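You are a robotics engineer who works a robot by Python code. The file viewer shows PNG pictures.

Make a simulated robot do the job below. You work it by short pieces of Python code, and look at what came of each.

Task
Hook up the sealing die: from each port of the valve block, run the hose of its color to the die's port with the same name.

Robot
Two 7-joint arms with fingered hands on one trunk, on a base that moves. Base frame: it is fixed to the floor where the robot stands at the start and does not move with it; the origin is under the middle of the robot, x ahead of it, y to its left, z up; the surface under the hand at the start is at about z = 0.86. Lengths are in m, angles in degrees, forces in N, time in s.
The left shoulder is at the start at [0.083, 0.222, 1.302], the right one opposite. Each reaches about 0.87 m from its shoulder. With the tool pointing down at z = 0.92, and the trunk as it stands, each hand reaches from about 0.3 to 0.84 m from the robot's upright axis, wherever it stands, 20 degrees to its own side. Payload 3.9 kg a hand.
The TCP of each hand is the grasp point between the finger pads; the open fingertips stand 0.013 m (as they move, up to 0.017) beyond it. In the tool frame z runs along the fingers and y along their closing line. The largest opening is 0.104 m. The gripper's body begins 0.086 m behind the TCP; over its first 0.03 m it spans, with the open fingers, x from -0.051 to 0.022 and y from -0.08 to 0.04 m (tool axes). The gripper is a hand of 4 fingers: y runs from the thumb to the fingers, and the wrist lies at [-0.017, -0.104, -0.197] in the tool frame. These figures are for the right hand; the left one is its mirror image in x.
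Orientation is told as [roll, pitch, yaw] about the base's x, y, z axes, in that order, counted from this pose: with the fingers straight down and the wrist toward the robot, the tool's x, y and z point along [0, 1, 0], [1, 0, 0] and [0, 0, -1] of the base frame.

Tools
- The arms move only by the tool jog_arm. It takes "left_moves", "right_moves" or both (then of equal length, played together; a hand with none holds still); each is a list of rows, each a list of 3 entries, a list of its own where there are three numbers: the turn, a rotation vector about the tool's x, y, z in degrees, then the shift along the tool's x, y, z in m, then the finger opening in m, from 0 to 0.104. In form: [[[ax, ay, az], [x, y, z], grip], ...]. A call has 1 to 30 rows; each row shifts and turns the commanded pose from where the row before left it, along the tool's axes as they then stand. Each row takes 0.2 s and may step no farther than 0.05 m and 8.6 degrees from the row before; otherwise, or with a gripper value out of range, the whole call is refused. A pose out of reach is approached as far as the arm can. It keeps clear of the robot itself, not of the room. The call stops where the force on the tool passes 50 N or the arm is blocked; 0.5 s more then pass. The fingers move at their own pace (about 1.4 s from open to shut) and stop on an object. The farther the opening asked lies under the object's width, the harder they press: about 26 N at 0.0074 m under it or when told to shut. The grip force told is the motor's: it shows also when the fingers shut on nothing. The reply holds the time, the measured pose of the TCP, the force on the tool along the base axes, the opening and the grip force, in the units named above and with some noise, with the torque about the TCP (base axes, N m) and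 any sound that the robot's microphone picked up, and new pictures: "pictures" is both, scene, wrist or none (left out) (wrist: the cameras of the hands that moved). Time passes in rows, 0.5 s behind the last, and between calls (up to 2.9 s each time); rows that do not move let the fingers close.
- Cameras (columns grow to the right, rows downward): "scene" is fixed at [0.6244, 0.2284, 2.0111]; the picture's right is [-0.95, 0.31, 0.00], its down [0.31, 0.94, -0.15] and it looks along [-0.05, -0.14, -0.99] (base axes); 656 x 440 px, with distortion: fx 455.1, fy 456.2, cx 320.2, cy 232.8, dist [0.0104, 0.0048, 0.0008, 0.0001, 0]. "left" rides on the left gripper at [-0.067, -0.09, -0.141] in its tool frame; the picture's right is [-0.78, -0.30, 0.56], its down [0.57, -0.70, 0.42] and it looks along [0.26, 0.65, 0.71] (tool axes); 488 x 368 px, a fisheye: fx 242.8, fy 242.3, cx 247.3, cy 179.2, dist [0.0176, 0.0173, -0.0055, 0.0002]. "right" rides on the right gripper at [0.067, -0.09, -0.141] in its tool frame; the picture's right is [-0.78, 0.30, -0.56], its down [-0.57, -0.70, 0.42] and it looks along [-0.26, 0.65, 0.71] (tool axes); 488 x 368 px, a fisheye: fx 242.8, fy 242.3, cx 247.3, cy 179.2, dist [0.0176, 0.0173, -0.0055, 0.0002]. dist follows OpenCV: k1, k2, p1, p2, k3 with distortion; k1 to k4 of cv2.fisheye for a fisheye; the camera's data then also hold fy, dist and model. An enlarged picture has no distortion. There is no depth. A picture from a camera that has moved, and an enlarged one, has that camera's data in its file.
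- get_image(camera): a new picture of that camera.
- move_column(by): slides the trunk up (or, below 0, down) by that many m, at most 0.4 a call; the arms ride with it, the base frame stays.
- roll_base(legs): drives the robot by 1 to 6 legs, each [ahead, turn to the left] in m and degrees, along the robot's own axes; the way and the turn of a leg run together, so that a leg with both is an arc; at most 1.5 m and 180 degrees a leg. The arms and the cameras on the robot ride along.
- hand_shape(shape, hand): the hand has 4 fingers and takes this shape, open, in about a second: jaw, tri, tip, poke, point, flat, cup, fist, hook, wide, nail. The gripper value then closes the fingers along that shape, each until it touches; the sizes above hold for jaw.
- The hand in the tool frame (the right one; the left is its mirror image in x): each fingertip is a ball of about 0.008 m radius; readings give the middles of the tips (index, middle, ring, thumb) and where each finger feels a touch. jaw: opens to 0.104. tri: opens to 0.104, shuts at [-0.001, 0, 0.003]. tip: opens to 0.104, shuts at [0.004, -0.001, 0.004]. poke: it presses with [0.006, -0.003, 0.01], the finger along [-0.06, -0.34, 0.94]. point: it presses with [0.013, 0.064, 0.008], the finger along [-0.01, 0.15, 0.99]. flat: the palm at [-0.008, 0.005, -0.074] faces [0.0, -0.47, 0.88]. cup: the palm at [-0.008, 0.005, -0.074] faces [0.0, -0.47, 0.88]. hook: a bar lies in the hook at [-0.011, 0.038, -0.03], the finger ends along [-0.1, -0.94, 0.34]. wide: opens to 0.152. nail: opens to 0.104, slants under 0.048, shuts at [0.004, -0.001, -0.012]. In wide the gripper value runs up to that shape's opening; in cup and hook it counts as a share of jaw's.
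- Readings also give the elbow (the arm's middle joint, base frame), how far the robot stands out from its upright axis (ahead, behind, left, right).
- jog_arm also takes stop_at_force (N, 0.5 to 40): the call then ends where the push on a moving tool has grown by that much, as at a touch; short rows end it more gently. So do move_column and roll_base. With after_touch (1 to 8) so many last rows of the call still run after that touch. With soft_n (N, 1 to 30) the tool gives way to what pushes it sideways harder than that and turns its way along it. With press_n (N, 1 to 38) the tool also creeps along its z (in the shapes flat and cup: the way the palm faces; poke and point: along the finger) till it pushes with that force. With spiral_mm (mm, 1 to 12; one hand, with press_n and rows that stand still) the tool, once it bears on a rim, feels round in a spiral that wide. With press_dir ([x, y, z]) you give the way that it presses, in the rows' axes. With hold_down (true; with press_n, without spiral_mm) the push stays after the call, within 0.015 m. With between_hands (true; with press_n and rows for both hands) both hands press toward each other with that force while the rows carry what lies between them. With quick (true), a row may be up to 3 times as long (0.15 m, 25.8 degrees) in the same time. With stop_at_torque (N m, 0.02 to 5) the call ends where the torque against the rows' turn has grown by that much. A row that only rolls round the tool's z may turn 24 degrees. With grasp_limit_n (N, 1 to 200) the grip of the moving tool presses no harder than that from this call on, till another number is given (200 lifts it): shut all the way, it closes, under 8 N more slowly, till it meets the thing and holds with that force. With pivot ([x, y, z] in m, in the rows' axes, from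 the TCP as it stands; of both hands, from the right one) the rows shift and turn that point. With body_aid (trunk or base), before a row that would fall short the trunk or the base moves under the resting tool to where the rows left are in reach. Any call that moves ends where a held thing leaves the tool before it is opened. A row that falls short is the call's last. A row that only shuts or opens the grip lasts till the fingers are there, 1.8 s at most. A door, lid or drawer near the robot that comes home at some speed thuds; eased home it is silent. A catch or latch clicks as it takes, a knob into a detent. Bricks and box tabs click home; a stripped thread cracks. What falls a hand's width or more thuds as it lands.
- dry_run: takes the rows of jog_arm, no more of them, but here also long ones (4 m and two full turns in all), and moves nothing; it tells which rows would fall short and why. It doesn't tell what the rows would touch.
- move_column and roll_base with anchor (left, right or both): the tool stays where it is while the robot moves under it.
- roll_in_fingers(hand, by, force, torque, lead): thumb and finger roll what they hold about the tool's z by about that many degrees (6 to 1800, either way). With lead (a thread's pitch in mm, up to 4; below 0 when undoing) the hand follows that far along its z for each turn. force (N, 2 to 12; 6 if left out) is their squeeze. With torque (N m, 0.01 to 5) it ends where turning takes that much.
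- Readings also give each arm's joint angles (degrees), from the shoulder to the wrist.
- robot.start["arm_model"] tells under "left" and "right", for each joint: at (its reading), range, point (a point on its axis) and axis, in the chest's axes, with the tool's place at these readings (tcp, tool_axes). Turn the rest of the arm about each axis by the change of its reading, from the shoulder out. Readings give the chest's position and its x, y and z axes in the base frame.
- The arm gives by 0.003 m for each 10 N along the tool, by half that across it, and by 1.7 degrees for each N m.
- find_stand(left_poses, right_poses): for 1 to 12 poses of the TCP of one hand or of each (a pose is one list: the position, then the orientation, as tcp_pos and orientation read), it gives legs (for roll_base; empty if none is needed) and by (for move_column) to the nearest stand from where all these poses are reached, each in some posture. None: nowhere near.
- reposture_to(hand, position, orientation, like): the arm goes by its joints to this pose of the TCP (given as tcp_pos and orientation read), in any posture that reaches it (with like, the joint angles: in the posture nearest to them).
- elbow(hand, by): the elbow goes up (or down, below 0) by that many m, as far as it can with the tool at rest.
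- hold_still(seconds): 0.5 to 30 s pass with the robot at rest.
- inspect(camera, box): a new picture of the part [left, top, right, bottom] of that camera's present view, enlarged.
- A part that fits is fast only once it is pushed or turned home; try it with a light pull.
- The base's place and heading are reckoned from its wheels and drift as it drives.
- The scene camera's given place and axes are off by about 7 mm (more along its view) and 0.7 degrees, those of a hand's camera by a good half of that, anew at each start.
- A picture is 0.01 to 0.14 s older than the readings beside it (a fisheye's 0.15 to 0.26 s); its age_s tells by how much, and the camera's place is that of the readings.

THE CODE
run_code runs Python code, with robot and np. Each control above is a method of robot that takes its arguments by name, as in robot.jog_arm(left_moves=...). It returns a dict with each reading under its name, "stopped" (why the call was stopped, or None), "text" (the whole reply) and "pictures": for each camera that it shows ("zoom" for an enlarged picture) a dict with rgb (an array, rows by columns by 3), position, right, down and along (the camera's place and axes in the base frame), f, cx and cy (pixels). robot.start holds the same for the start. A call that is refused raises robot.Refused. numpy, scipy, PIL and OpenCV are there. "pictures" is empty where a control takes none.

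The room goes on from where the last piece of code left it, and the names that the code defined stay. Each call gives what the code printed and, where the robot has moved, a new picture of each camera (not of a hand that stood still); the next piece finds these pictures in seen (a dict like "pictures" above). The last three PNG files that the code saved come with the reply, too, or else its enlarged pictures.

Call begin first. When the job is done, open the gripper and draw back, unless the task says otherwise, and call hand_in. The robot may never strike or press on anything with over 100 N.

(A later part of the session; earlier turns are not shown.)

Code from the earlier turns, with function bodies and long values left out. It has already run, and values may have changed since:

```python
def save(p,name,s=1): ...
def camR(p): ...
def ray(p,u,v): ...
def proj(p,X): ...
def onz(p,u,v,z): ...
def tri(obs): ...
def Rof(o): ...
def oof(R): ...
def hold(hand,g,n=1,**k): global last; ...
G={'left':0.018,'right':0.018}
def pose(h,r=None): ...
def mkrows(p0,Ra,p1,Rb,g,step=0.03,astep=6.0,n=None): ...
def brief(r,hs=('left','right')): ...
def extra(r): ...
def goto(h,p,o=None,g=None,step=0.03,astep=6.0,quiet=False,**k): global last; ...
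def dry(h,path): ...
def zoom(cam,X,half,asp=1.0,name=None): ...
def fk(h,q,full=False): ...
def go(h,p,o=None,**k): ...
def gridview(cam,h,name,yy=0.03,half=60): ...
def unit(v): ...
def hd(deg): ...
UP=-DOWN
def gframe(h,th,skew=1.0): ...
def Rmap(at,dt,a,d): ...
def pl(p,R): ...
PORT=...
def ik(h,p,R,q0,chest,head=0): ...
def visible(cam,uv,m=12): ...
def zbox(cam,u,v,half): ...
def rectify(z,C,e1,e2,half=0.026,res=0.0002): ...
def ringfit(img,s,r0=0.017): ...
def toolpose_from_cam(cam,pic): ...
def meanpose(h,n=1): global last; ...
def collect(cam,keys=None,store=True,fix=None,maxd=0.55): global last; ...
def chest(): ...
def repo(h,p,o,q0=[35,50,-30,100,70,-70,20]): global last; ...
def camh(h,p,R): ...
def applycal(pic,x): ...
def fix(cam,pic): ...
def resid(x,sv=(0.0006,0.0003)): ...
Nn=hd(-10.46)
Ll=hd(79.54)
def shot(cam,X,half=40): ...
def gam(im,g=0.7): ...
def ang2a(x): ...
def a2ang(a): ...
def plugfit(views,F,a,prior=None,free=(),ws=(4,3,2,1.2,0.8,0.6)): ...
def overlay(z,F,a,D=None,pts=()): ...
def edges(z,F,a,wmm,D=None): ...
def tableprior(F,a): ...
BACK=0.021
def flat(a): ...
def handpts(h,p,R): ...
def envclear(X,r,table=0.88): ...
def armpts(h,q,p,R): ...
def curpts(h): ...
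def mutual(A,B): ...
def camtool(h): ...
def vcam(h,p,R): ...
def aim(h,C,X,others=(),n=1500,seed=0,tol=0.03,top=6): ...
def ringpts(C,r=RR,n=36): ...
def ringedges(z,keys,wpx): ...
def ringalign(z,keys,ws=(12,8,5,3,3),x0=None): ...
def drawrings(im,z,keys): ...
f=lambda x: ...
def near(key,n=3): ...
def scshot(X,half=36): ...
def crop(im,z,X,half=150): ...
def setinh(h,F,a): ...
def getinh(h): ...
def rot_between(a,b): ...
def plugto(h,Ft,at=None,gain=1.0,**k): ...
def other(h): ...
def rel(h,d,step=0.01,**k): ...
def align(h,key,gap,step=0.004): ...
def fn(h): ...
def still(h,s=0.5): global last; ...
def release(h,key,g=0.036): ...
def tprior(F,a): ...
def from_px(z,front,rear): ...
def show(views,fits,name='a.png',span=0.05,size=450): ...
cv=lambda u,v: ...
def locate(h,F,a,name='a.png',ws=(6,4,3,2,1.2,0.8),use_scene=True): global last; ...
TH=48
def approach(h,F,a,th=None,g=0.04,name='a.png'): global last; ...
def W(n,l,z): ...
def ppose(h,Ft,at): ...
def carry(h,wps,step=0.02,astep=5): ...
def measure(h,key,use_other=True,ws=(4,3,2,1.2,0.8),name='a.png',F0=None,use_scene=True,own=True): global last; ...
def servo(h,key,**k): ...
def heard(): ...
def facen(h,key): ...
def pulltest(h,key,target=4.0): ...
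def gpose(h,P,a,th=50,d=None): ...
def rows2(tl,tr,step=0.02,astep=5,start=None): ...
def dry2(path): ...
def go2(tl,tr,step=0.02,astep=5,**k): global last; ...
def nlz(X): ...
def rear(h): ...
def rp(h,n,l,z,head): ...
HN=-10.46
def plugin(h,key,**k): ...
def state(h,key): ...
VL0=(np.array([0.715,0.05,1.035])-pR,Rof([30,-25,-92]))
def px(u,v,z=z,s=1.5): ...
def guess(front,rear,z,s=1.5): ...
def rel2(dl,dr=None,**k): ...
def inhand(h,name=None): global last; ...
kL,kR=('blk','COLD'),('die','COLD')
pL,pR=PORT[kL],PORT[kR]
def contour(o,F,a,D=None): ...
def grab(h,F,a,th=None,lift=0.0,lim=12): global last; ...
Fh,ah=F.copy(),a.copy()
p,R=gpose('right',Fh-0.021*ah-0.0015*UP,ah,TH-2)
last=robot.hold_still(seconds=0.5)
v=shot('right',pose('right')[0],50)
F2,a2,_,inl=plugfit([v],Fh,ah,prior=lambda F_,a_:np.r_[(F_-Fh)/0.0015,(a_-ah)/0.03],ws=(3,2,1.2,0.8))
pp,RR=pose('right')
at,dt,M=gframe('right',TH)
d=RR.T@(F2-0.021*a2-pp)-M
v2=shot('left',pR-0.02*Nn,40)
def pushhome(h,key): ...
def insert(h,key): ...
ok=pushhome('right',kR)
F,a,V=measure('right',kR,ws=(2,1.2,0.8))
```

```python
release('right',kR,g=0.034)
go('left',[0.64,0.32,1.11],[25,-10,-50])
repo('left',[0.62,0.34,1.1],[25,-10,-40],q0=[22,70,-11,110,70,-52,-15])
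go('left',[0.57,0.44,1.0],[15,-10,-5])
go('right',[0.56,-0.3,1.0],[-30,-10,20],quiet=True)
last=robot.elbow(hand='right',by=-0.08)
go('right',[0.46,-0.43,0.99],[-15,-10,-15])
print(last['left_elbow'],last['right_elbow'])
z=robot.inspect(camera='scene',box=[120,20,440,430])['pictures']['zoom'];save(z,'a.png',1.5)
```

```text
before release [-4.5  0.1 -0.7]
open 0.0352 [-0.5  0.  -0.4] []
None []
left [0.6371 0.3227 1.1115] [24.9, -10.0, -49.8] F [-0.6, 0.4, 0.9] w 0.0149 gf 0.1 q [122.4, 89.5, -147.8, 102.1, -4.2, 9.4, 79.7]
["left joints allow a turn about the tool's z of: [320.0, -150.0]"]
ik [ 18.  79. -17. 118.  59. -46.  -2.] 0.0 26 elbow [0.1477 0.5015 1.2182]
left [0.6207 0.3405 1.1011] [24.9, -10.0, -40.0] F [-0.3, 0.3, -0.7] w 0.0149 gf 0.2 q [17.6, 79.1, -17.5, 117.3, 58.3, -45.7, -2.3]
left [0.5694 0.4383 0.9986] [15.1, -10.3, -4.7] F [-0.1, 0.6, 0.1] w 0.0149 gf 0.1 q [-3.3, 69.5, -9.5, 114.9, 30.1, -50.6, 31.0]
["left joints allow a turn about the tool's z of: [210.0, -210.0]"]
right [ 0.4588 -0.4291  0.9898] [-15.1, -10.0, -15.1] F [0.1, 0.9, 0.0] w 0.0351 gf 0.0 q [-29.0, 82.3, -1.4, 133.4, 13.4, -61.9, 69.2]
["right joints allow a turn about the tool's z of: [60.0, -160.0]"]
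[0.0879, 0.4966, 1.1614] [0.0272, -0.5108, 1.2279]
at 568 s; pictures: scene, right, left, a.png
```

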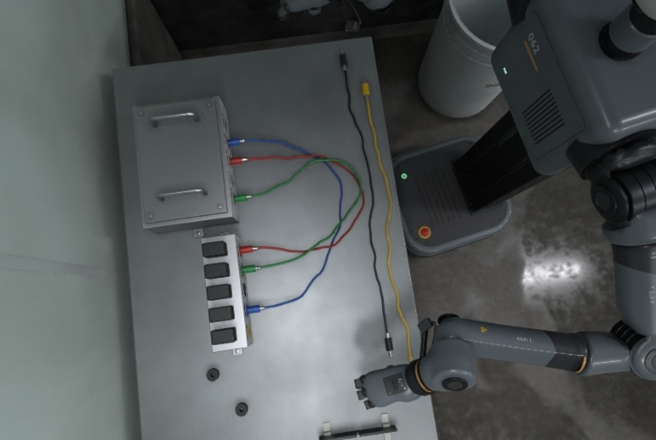

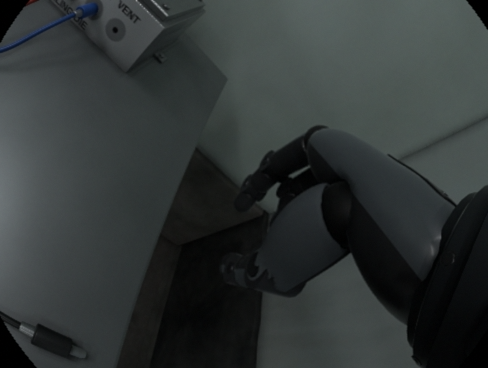

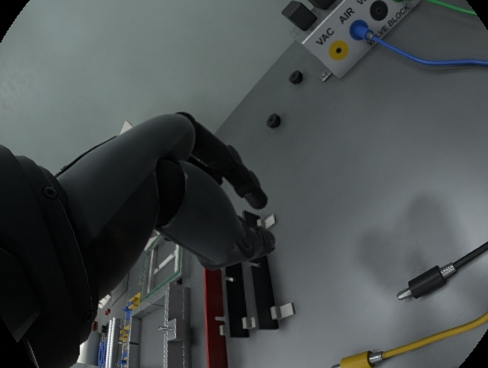

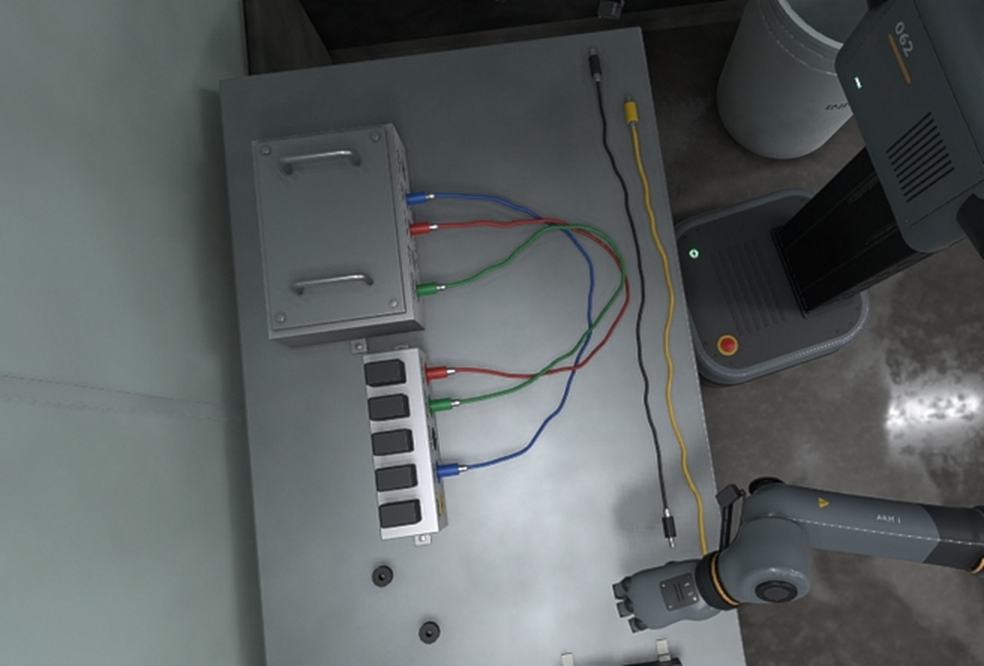

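```python
FL,aL=locate('left',*guess((671,537),(668,517),z),name='c.png')
FR,aR=locate(None,*guess((594,56),(597,76),z),name=None)
FL[2]=0.8685;FR[2]=0.8685
last=robot.elbow(hand='right',by=-0.14);print(last['right_elbow'],last['right_joint angles'])
for h,F,a in (('left',FL,aL),('right',FR,aR)):
    p,R=gpose(h,F-BACK*a,a,TH);print(dry(h,[(p+0.08*UP,R),(p,R)]))
FL,aL=approach('left',FL,aL,g=0.036,name='a.png')
FR,aR=approach('right',FR,aR,g=0.036,name='b.png')
```

```text
plug [0.4942 0.4018 0.8677] [79.8  0.4] [0.57, 0.66]
plug [ 0.3568 -0.3566  0.8683] [-100.4   -0.2] [0.42]
[0.0069, -0.4453, 1.09] [-20.4, 50.8, 0.4, 132.8, 7.1, -72.4, 40.6]
every row is in reach
left fingertips at the last pose, as now bent (base frame): [[0.506, 0.379, 0.868], [0.48, 0.356, 0.913], [0.474, 0.363, 0.931], [0.473, 0.386, 0.87]]
every row is in reach
right fingertips at the last pose, as now bent (base frame): [[0.387, -0.342, 0.867], [0.362, -0.309, 0.911], [0.354, -0.314, 0.93], [0.337, -0.332, 0.868]]
elbow [0.0888, 0.4652, 1.1077] q [-1.9, 60.0, -34.6, 123.2, -19.1, -80.7, 39.7]
refit [0.4959 0.4025 0.8689] [1.6469 0.7128 0.3867] [79.6 -0.1] [0.72] elbow [0.0862, 0.4558, 1.0941]
elbow [0.0363, -0.4082, 1.0456] q [-11.1, 43.2, -40.0, 130.9, -38.8, -107.8, 41.7]
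refit [ 0.3581 -0.3591  0.8691] [ 1.2224 -2.4343  0.5939] [-100.3   -0.1] [0.66] elbow [0.0179, -0.3907, 1.0343]
at 580 s; pictures: scene, right, left, c.png, a.png, b.png
```

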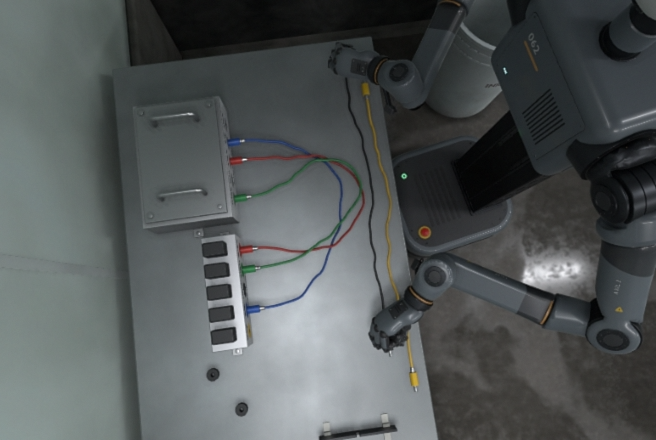

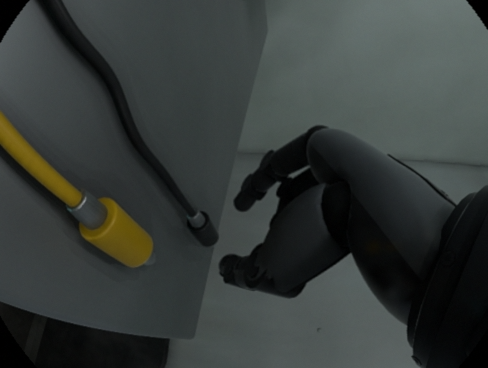

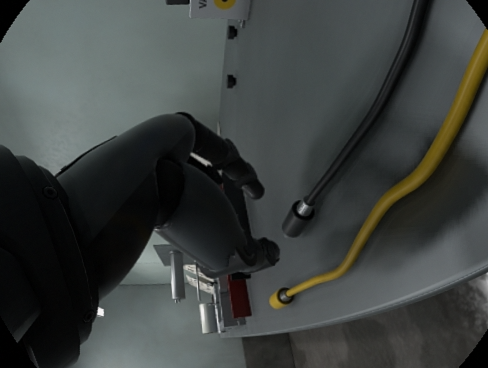

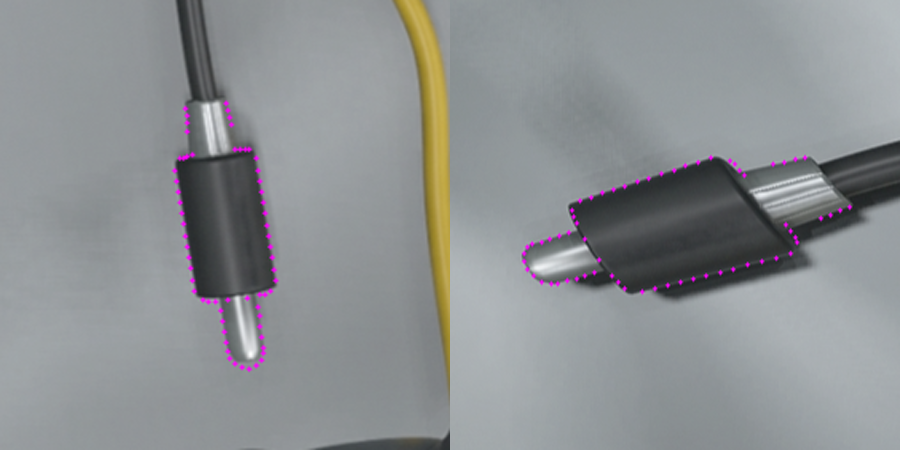

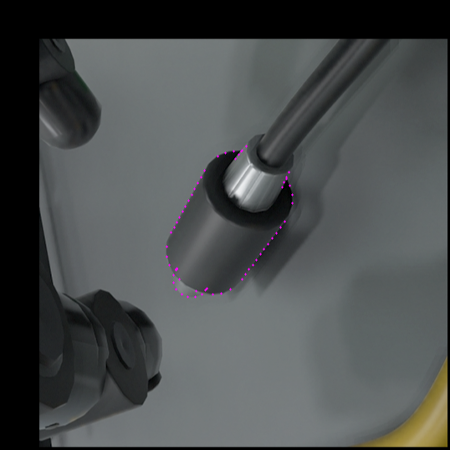

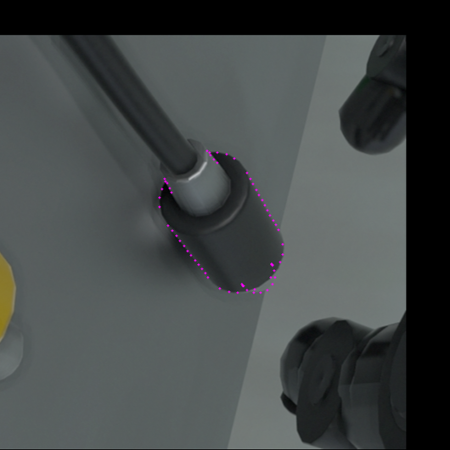

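```python
def grab(h,F,a,th=None,lift=0.0,lim=200,ease=0.0):
    global last
    th=th or TH
    p,R=gpose(h,F-BACK*a,a,th)
    goto(h,p+0.013*UP,R,step=0.01,quiet=True,stop_at_force=3);assert not last['stopped'],last['text']
    goto(h,p-0.006*UP,R,step=0.002,stop_at_force=3,quiet=True)
    pp,RR=pose(h);tips=[pp+RR@np.array(last[h+'_fingertips'][i]) for i in (0,3)]
    tch=lambda:[e for e in extra(last) if e.startswith(h+'_touch')]
    print('touch at',((pp-p)*1e3).round(1),'tips above axis',[float(round((t[2]-F[2])*1e3,1)) for t in tips],tch(),last[h+'_ft_force'])
    assert (pp-p)[2]<0.005,'stopped high'
    if ease: rel(h,ease*UP,quiet=True)
    G[h]=0.02;hold(h,0.02,1,grasp_limit_n=lim);G[h]=0.0;hold(h,0.0,3)
    print('closed',last[h+'_width'],last[h+'_grip_force'],tch())
    setinh(h,F,a)
    if lift:
        rel(h,lift*UP,step=0.008,quiet=True)
        print('lifted',last[h+'_width'],last[h+'_grip_force'],last[h+'_ft_force'],tch(),last['stopped'])
grab('right',FR-0.0012*aR,aR)
grab('left',FL-0.0005*aL,aL,ease=0.0005)
rel2(0.03*UP,step=0.008)
vl=inhand('left');vr=inhand('right')
save(np.hstack([overlay(vl,*getinh('left')),overlay(vr,*getinh('right'))]),'a.png',1.3)
print(nlz(rear('left')),nlz(rear('right')),np.linalg.norm(rear('left')-rear('right')),[e for e in extra(last) if 'touch' in e])
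```

```text
touch at [1.3 0.3 1.2] tips above axis [1.1, 0.9] ['right_touch: [[0.0134, 0.0262, 0.0129], -, -, -]'] [0.4, -0.8, 0.9]
closed 0.0153 24.2 ['right_touch: [[0.0065, 0.008, 0.004], -, -, [-0.0003, -0.0098, 0.0019]]']
touch at [-0.8  2.3  1. ] tips above axis [0.3, 0.6] ['left_touch: [[-0.0128, 0.0257, 0.0131], -, -, [-0.0044, -0.031, 0.0127]]'] [0.9, 0.2, 1.4]
closed 0.0125 12.1 ['left_touch: [[-0.0066, 0.0093, 0.0049], -, -, [-0.0008, -0.0084, 0.0028]]']
left [0.4915 0.3823 0.9046] w 0.0132 gf 11.4 [-0.4  0.8 -0.4] q [ -2.  56. -39. 115. -25. -76.  44.] elb [0.09 0.45 1.09]
right [ 0.3632 -0.3366  0.9076] w 0.0142 gf 25.8 [ 0.4 -0.   0.6] q [ -14.   39.  -40.  124.  -43. -101.   44.] elb [ 0.02 -0.39  1.03]
left inhand [78.3  1.3] [0.62] face ahead 21.4 below 0.9 gf 11.7
right inhand [-104.5    1.8] [0.6] face ahead 24.2 below 3.4 gf 26.5
[0.4167 0.4444 0.8973] [ 0.4213 -0.2468  0.8975] 0.6912282243791589 ['left_touch: [[-0.0072, 0.008, 0.0045], -, -, [-0.0011, -0.0086, 0.0026]]', 'right_touch: [[0.0067, 0.0074, 0.003], -, -, [0.0025, -0.0079, 0.0029]]']
at 595 s; pictures: scene, right, left, a.png
```

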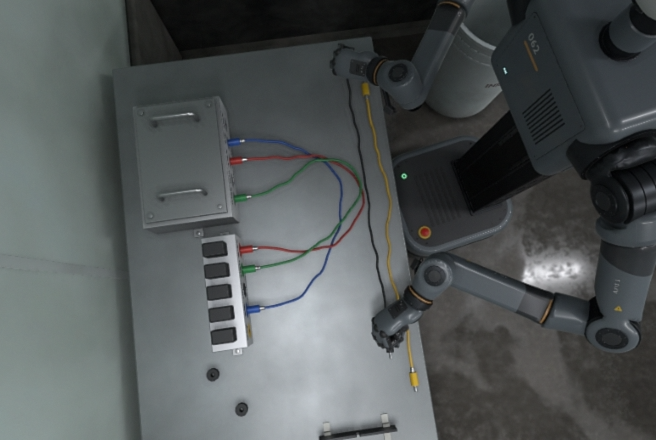

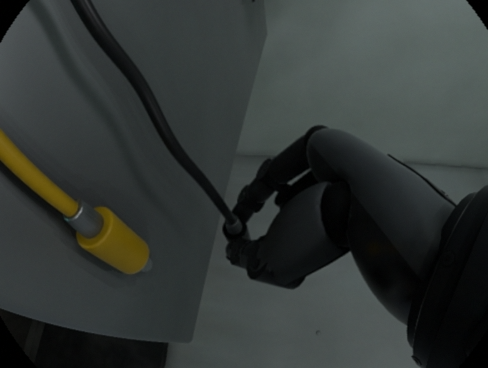

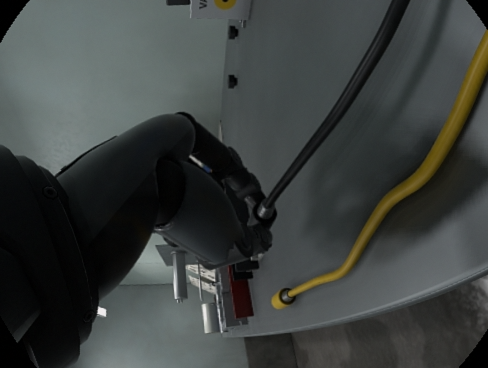

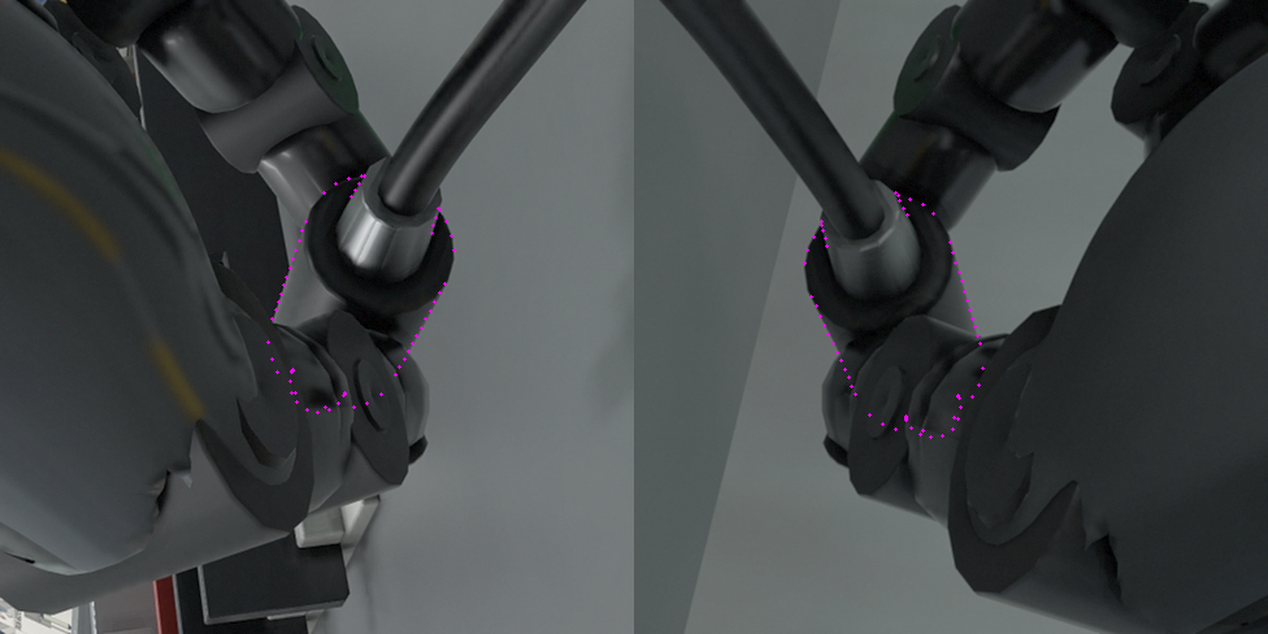

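```python
kL,kR=('blk','VENT'),('die','VENT');pL,pR=PORT[kL],PORT[kR]
path=[(rp('left',0.425,0.44,0.95,72),rp('right',0.43,-0.243,0.95,-95)),
      (rp('left',0.57,0.435,0.965,62),rp('right',0.57,-0.24,0.965,-82)),
      (rp('left',0.615,0.37,0.945,25),rp('right',0.615,-0.19,0.935,-45)),
      (rp('left',0.64,pL@Ll,0.94,HN),rp('right',0.645,pR@Ll,0.915,HN))]
t=dry2(path);assert t.startswith('every'),t
for tl,tr in path:
    go2(tl,tr,step=0.015,astep=4)
    if last['stopped']: break
vl=inhand('left');vr=inhand('right')
save(np.hstack([overlay(vl,*getinh('left')),overlay(vr,*getinh('right'))]),'a.png',1.3)
```

```text
left [0.5033 0.3752 0.9572] w 0.0132 gf 11.6 [-0.3  0.1  0.2] q [ -2.  63. -34. 124. -17. -73.  39.] elb [0.08 0.47 1.12]
right [ 0.3746 -0.3353  0.957 ] w 0.0142 gf 26.4 [-0.3 -0.1 -1. ] q [-16.  46. -36. 135. -38. -97.  38.] elb [ 0.02 -0.41  1.06]
left [0.6449 0.3463 0.9723] w 0.0136 gf 12.1 [-0.5 -0.9 -0.1] q [ 21.  54. -40. 102.  -7. -62.  27.] elb [0.18 0.44 1.11]
right [ 0.5196 -0.3584  0.9753] w 0.0142 gf 25.9 [-0.3 -0.3 -0.3] q [  1.  48. -29. 121. -19. -80.  27.] elb [ 0.1  -0.43  1.06]
left [0.6888 0.2638 0.952 ] w 0.0138 gf 12.4 [ 0.4 -0.7 -0.1] q [ 28.  59. -50.  96.   6. -24.   9.] elb [0.21 0.45 1.13]
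right [ 0.5828 -0.3121  0.9425] w 0.0142 gf 25.8 [ 0.9  0.1 -0.7] q [  1.  60. -32. 115.  -8. -39.  16.] elb [ 0.1  -0.46  1.11]
left [0.7056 0.1695 0.9454] w 0.0136 gf 11.6 [-0.3  0.4  0. ] q [ 64.  62. -94.  83.  24.  16.   1.] elb [0.29 0.42 1.23]
right [ 0.6284 -0.2442  0.9243] w 0.0142 gf 25.8 [-0.7 -0.3 -1.2] q [ 27.  71. -59. 102.  13.  -2.   0.] elb [ 0.18 -0.48  1.18]
left inhand [-10.7   0.5] [0.63] face ahead 20.0 below 0.6 gf 12.1
right inhand [-9.  -0.3] [0.62] face ahead 24.0 below 2.3 gf 26.2
at 605 s; pictures: scene, right, left, a.png
```

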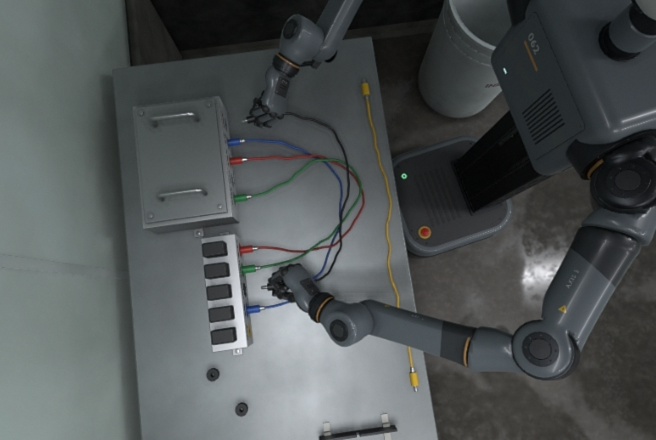

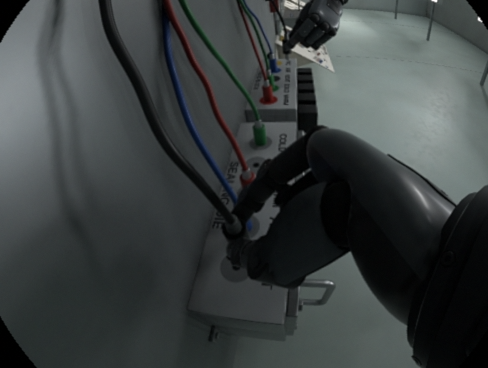

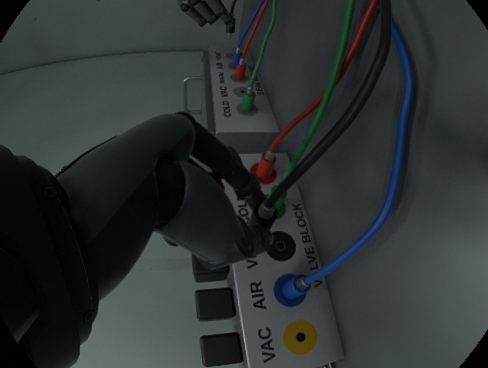

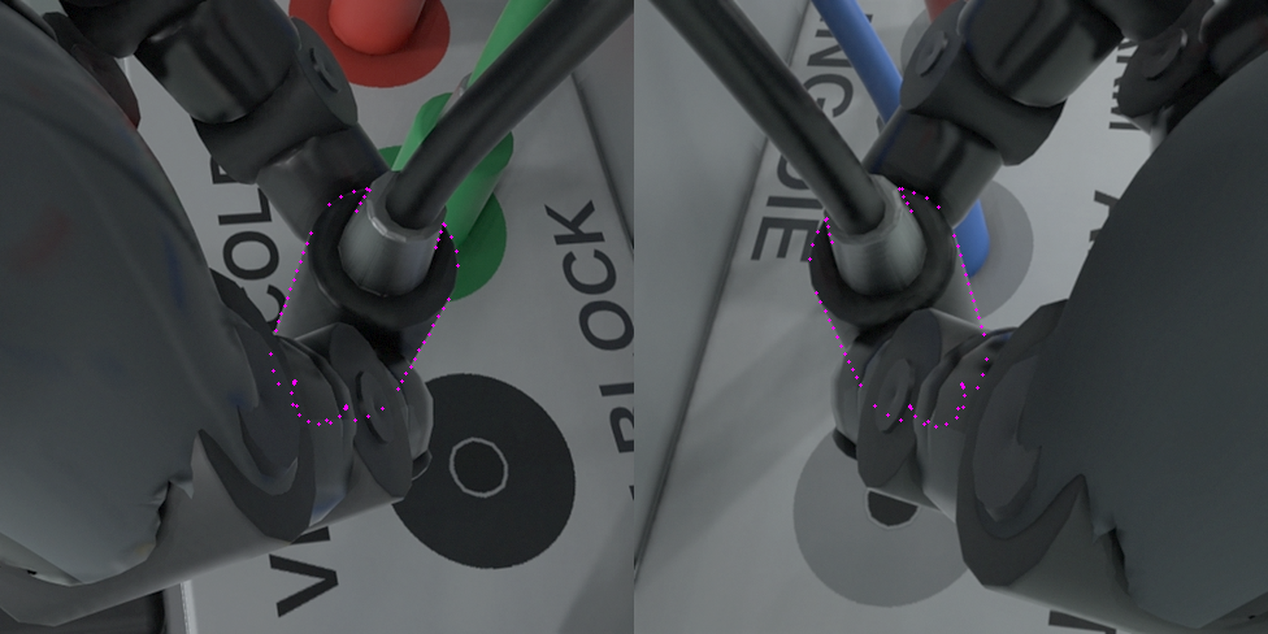

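```python
rel('left',0.04*UP,step=0.012,quiet=True)
plugto('right',pR-0.04*Nn,Nn,step=0.008,stop_at_force=4,quiet=True);print(last['stopped'])
F,a,V=measure('right',kR,ws=(5,4,3,2,1.2,0.8))
```

```text
None
rings [(81, array([-0.1, -0.1])), (91, array([-1.9,  0.2])), (90, array([ 0.9, -1.3]))] inl [0.28, 0.45, 0.57]
tip n -26.3 l 1.6 z -0.4 mm | face n -42.3 | yaw 4.9 pitch -2.5 gf 26.2 w 0.0142
at 608 s; pictures: scene, right, left, a.png
```

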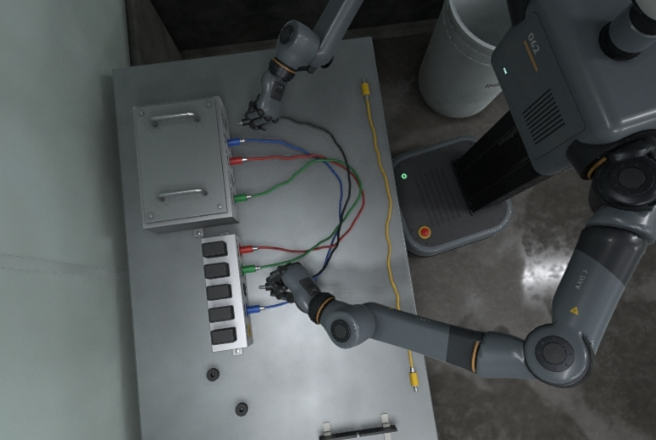

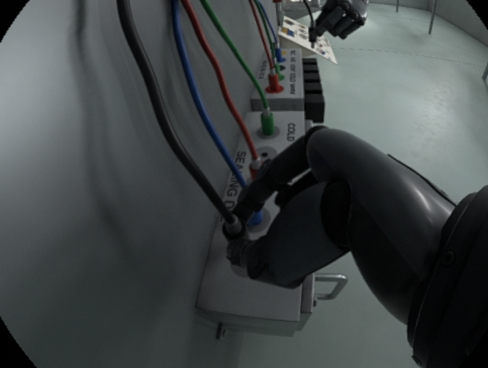

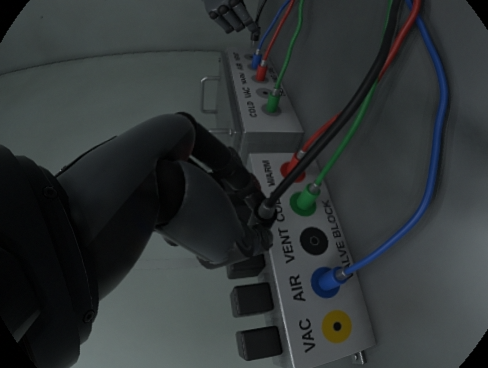

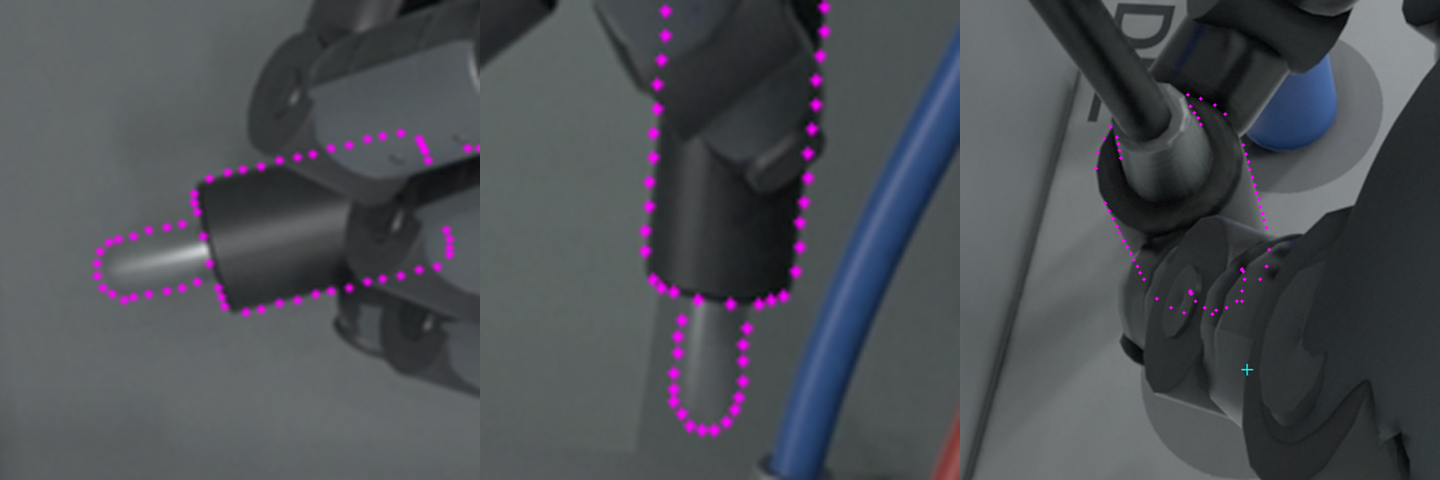

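```python
ok=plugin('right',kR);print(last['left_grip_force'],last['left_width'])
```

```text
rings [(83, array([-0.1, -0.1])), (91, array([-2.1, -0.2])), (92, array([ 0.4, -0.9]))] inl [0.26, 0.43, 0.57]
tip n -9.5 l -0.6 z -0.0 mm | face n -25.5 | yaw 0.6 pitch 0.1 gf 26.2 w 0.0142
rings [(84, array([-0.1, -0.1])), (87, array([-2., -0.])), (87, array([ 0.6, -0.3]))] inl [0.23, 0.46, 0.52]
tip n -4.4 l 0.8 z -0.9 mm | face n -20.4 | yaw 1.0 pitch -0.1 gf 26.2 w 0.0142
rings [(83, array([-0.1, -0.1])), (87, array([-2.,  0.])), (85, array([ 1.3, -0.2]))] inl [0.2, 0.42, 0.49]
tip n -2.4 l 0.4 z 0.6 mm | face n -18.4 | yaw 1.1 pitch 0.3 gf 25.6 w 0.0142
rings [(83, array([-0.1, -0. ])), (86, array([-2., -0.])), (85, array([ 0.7, -1.1]))] inl [0.25, 0.38, 0.45]
tip n -2.5 l -1.1 z 0.5 mm | face n -18.5 | yaw -0.4 pitch 0.6 gf 25.7 w 0.0142
rings [(84, array([-0.1, -0.1])), (88, array([-2.1, -0.1])), (87, array([ 0.5, -1.4]))] inl [0.22, 0.46, 0.45]
tip n -2.2 l 0.6 z -0.4 mm | face n -18.2 | yaw 0.5 pitch 0.1 gf 26.0 w 0.0142
centred True
face n -10.7 l -0.1 z 1.1 F [-3.8  0.9  0.8] gf 26.1 []  []
face n -8.9 l -0.1 z 0.5 F [-6.   0.9 -0.2] gf 25.7 []  []
face n -4.8 l 0.1 z 0.7 F [-4.7 -1.3  0.5] gf 26.3 []  []
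face n -4.3 l 0.3 z 1.0 F [-6.5  0.4 -0.5] gf 26.2 []  []
face n -2.6 l 0.5 z 1.8 F [-8.4 -0.1  0.8] gf 25.9 []  []
face n -4.2 l 0.2 z -0.5 F [-9.2  0.3  0.7] gf 26.0 []  []
face n -1.9 l 0.1 z 1.2 F [-12.7  -0.7   0.9] gf 25.7 []  []
face n 0.8 l -0.4 z 0.9 F [-10.1  -0.5  -0.3] gf 26.1 ['heard: snap']  []
snapped True
[-11.3  -0.3  -0.1]
pull [(-3.0, np.float64(1.0)), (-1.4, np.float64(0.8)), (-0.1, np.float64(0.8)), (1.7, np.float64(0.6)), (4.1, np.float64(1.0))]
holds True
rings [(78, array([-0.1, -0.2])), (85, array([-2.1, -0.1])), (87, array([ 1. , -0.9]))] inl [0.18, 0.35, 0.51]
tip n 16.6 l 0.8 z 0.0 mm | face n 0.6 | yaw 1.7 pitch -0.1 gf 26.0 w 0.0146
11.7 0.0129
at 628 s; pictures: scene, right, a.png, b.png
```

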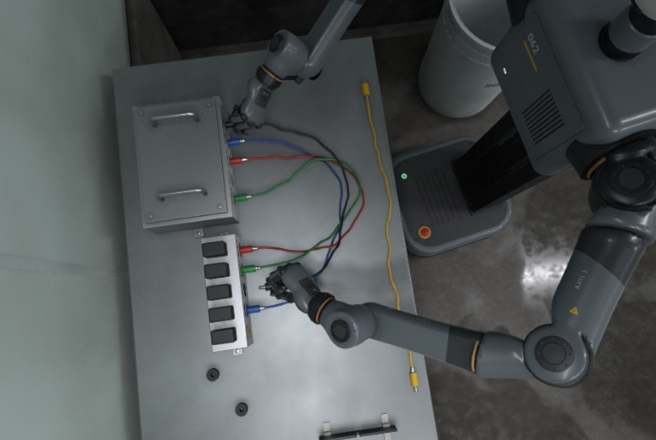

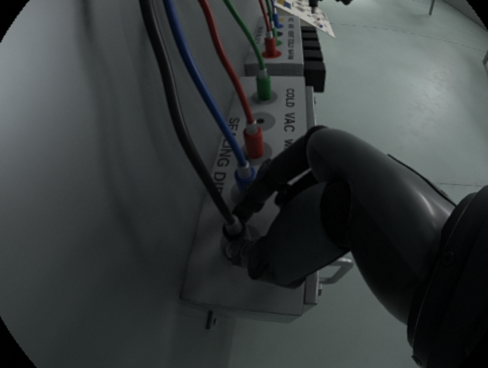

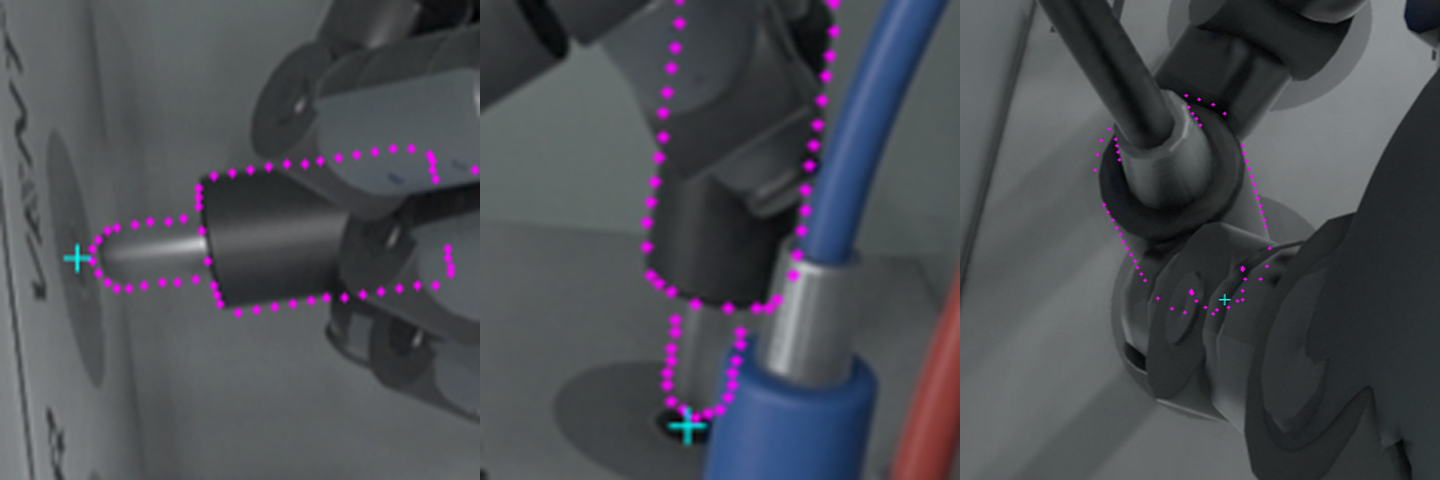

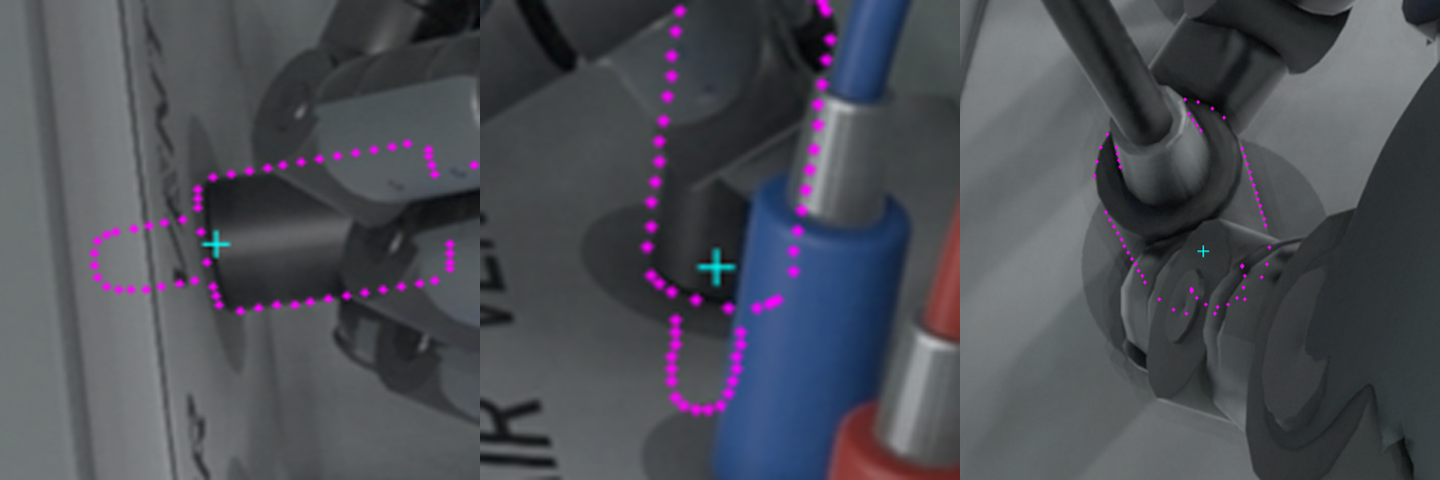

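```python
plugto('left',pL-0.05*Nn+0.003*UP,Nn,step=0.01,stop_at_force=4,quiet=True);print(last['stopped'])
release('right',kR,g=0.028)
Mi=np.eye(3)-2*np.outer(Ll,Ll);VR0=(Mi@VL0[0]-0.03*Ll,Mi@VL0[1]@np.diag([-1,1,1.]))
pv2=VR0[0]+pL
print(envclear(*handpts('right',pv2,VR0[1])),mutual(handpts('right',pv2,VR0[1]),curpts('left')))
go('right',pose('right')[0]+0.04*UP,None,quiet=True)
go('right',pv2,VR0[1],g=0.018)
v=inhand('left')
F,a,V=measure('left',kL,ws=(5,4,3,2,1.2,0.8))
```

```text
None
before release [-5.1 -0.5  1.3]
open 0.0261 [-0.6 -0.  -0.1] ['left_touch: [[-0.0069, 0.009, 0.0034], -, -, [-0.0016, -0.0078, 0.0045]]']
None ['left_touch: [[-0.0073, 0.0088, 0.0042], -, -, [-0.0021, -0.0078, 0.0046]]']
0.07026919724496095 0.1760748660660194
right [ 0.6926 -0.0703  1.0393] [-30.5, -24.7, 71.4] F [0.6, -0.4, 0.0] w 0.0163 gf 0.1 q [55.1, 58.5, -68.1, 99.8, 43.8, -11.7, 3.3]
['left_touch: [[-0.0069, 0.0075, 0.0041], -, -, [-0.0017, -0.0099, 0.0046]]', "right joints allow a turn about the tool's z of: [80.0, 0.0]"]
left inhand [-11.   0.] [0.57] face ahead 20.0 below 2.7 gf 11.6
rings [(102, array([-0.4, -0.3])), (96, array([ 1.1, -0.6])), (132, array([-0.1, -0.1]))] inl [0.51, 0.54, 0.57]
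tip n -36.8 l 0.0 z 3.4 mm | face n -52.8 | yaw -2.1 pitch -1.0 gf 11.6 w 0.0138
at 644 s; pictures: scene, right, left, a.png
```

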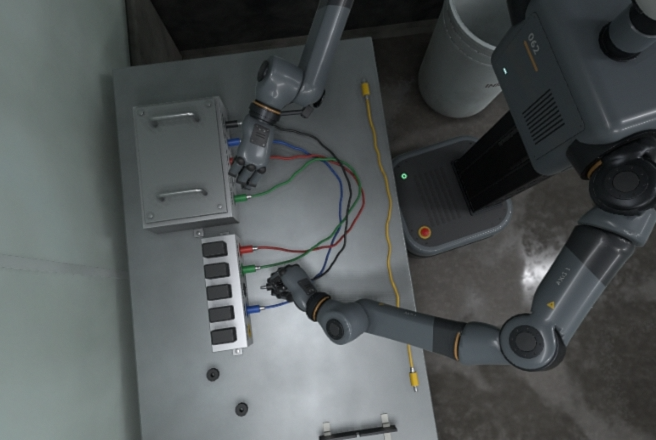

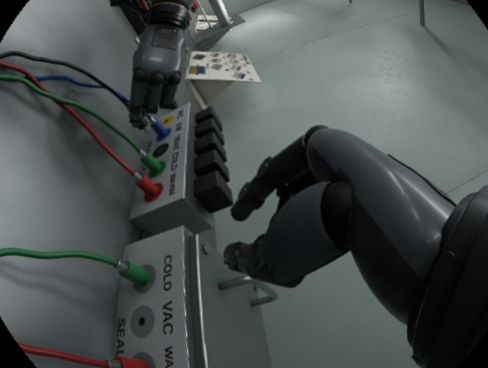

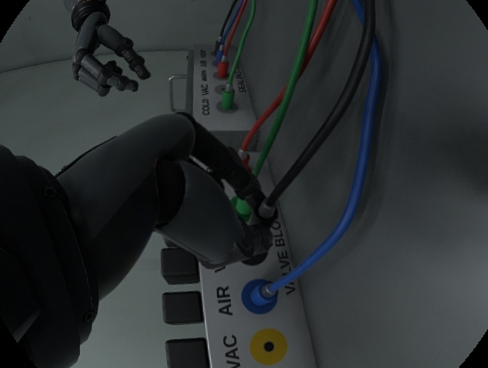

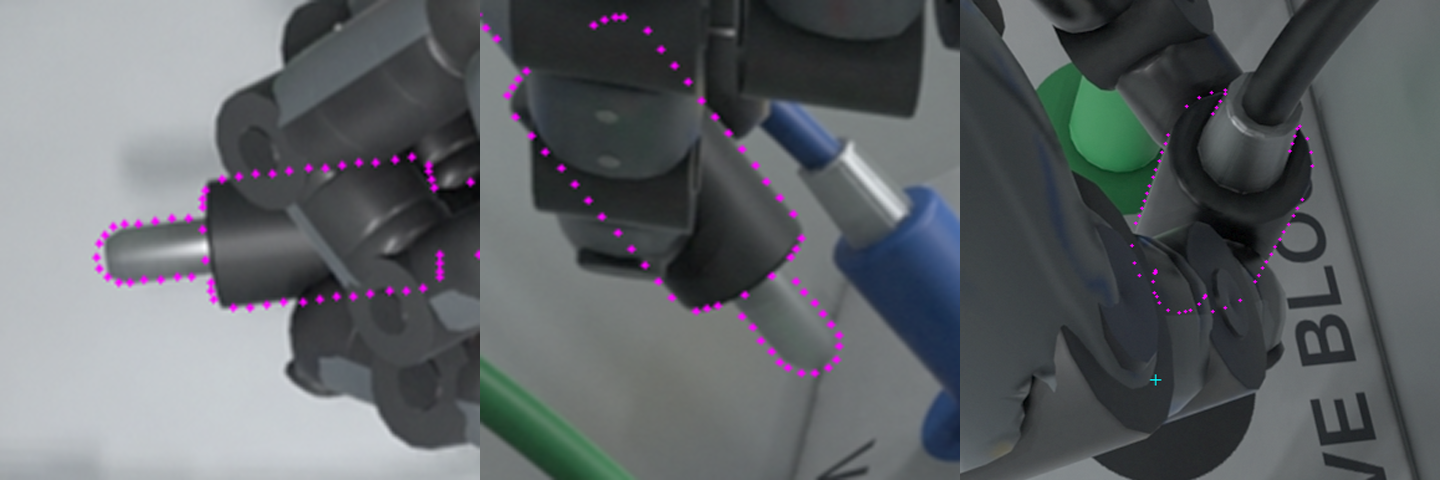

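```python
ok=plugin('left',kL)
```

```text
rings [(103, array([-0.5, -0.3])), (96, array([ 1.1, -0.8])), (126, array([-0. , -0.4]))] inl [0.49, 0.45, 0.4]
tip n -10.6 l 0.5 z 0.0 mm | face n -26.6 | yaw 0.2 pitch -0.6 gf 11.7 w 0.0138
rings [(100, array([-0.4, -0.3])), (92, array([ 1.1, -0.7])), (121, array([ 0. , -1.3]))] inl [0.52, 0.43, 0.45]
tip n -3.2 l 0.3 z 0.2 mm | face n -19.2 | yaw 0.4 pitch -0.3 gf 12.0 w 0.0138
centred True
face n -8.3 l 1.5 z -0.5 F [-4.1  1.6  0.7] gf 25.6 []  []
face n -6.8 l 2.0 z 0.2 F [-4.1  1.5 -0.6] gf 26.1 []  []
face n -6.2 l 0.6 z 1.3 F [-3.7  1.9  0.4] gf 26.6 []  []
face n -4.3 l 0.3 z 1.1 F [-6.2  0.6  0.5] gf 26.2 []  []
face n -3.1 l 0.5 z 0.5 F [-9.8  0.5  0.7] gf 25.5 []  []
face n -2.7 l 0.3 z 0.4 F [-10.6   0.9   1.2] gf 25.9 []  []
face n 0.2 l 0.9 z 1.9 F [-10.4   0.9   1.1] gf 25.8 ['heard: snap']  []
snapped True
[-9.6  1.1  0.3]
pull [(-3.6, np.float64(0.1)), (-0.8, np.float64(-0.1)), (-0.4, np.float64(-0.2)), (1.6, np.float64(-0.9)), (4.5, np.float64(-1.1))]
holds True
rings [(96, array([-0.5, -0.2])), (76, array([ 1.1, -0.8])), (122, array([ 0.2, -1.2]))] inl [0.38, 0.43, 0.62]
tip n 15.3 l -0.6 z -0.2 mm | face n -0.7 | yaw -1.2 pitch 0.9 gf 26.5 w 0.0112
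at 662 s; pictures: scene, left, a.png, b.png
```

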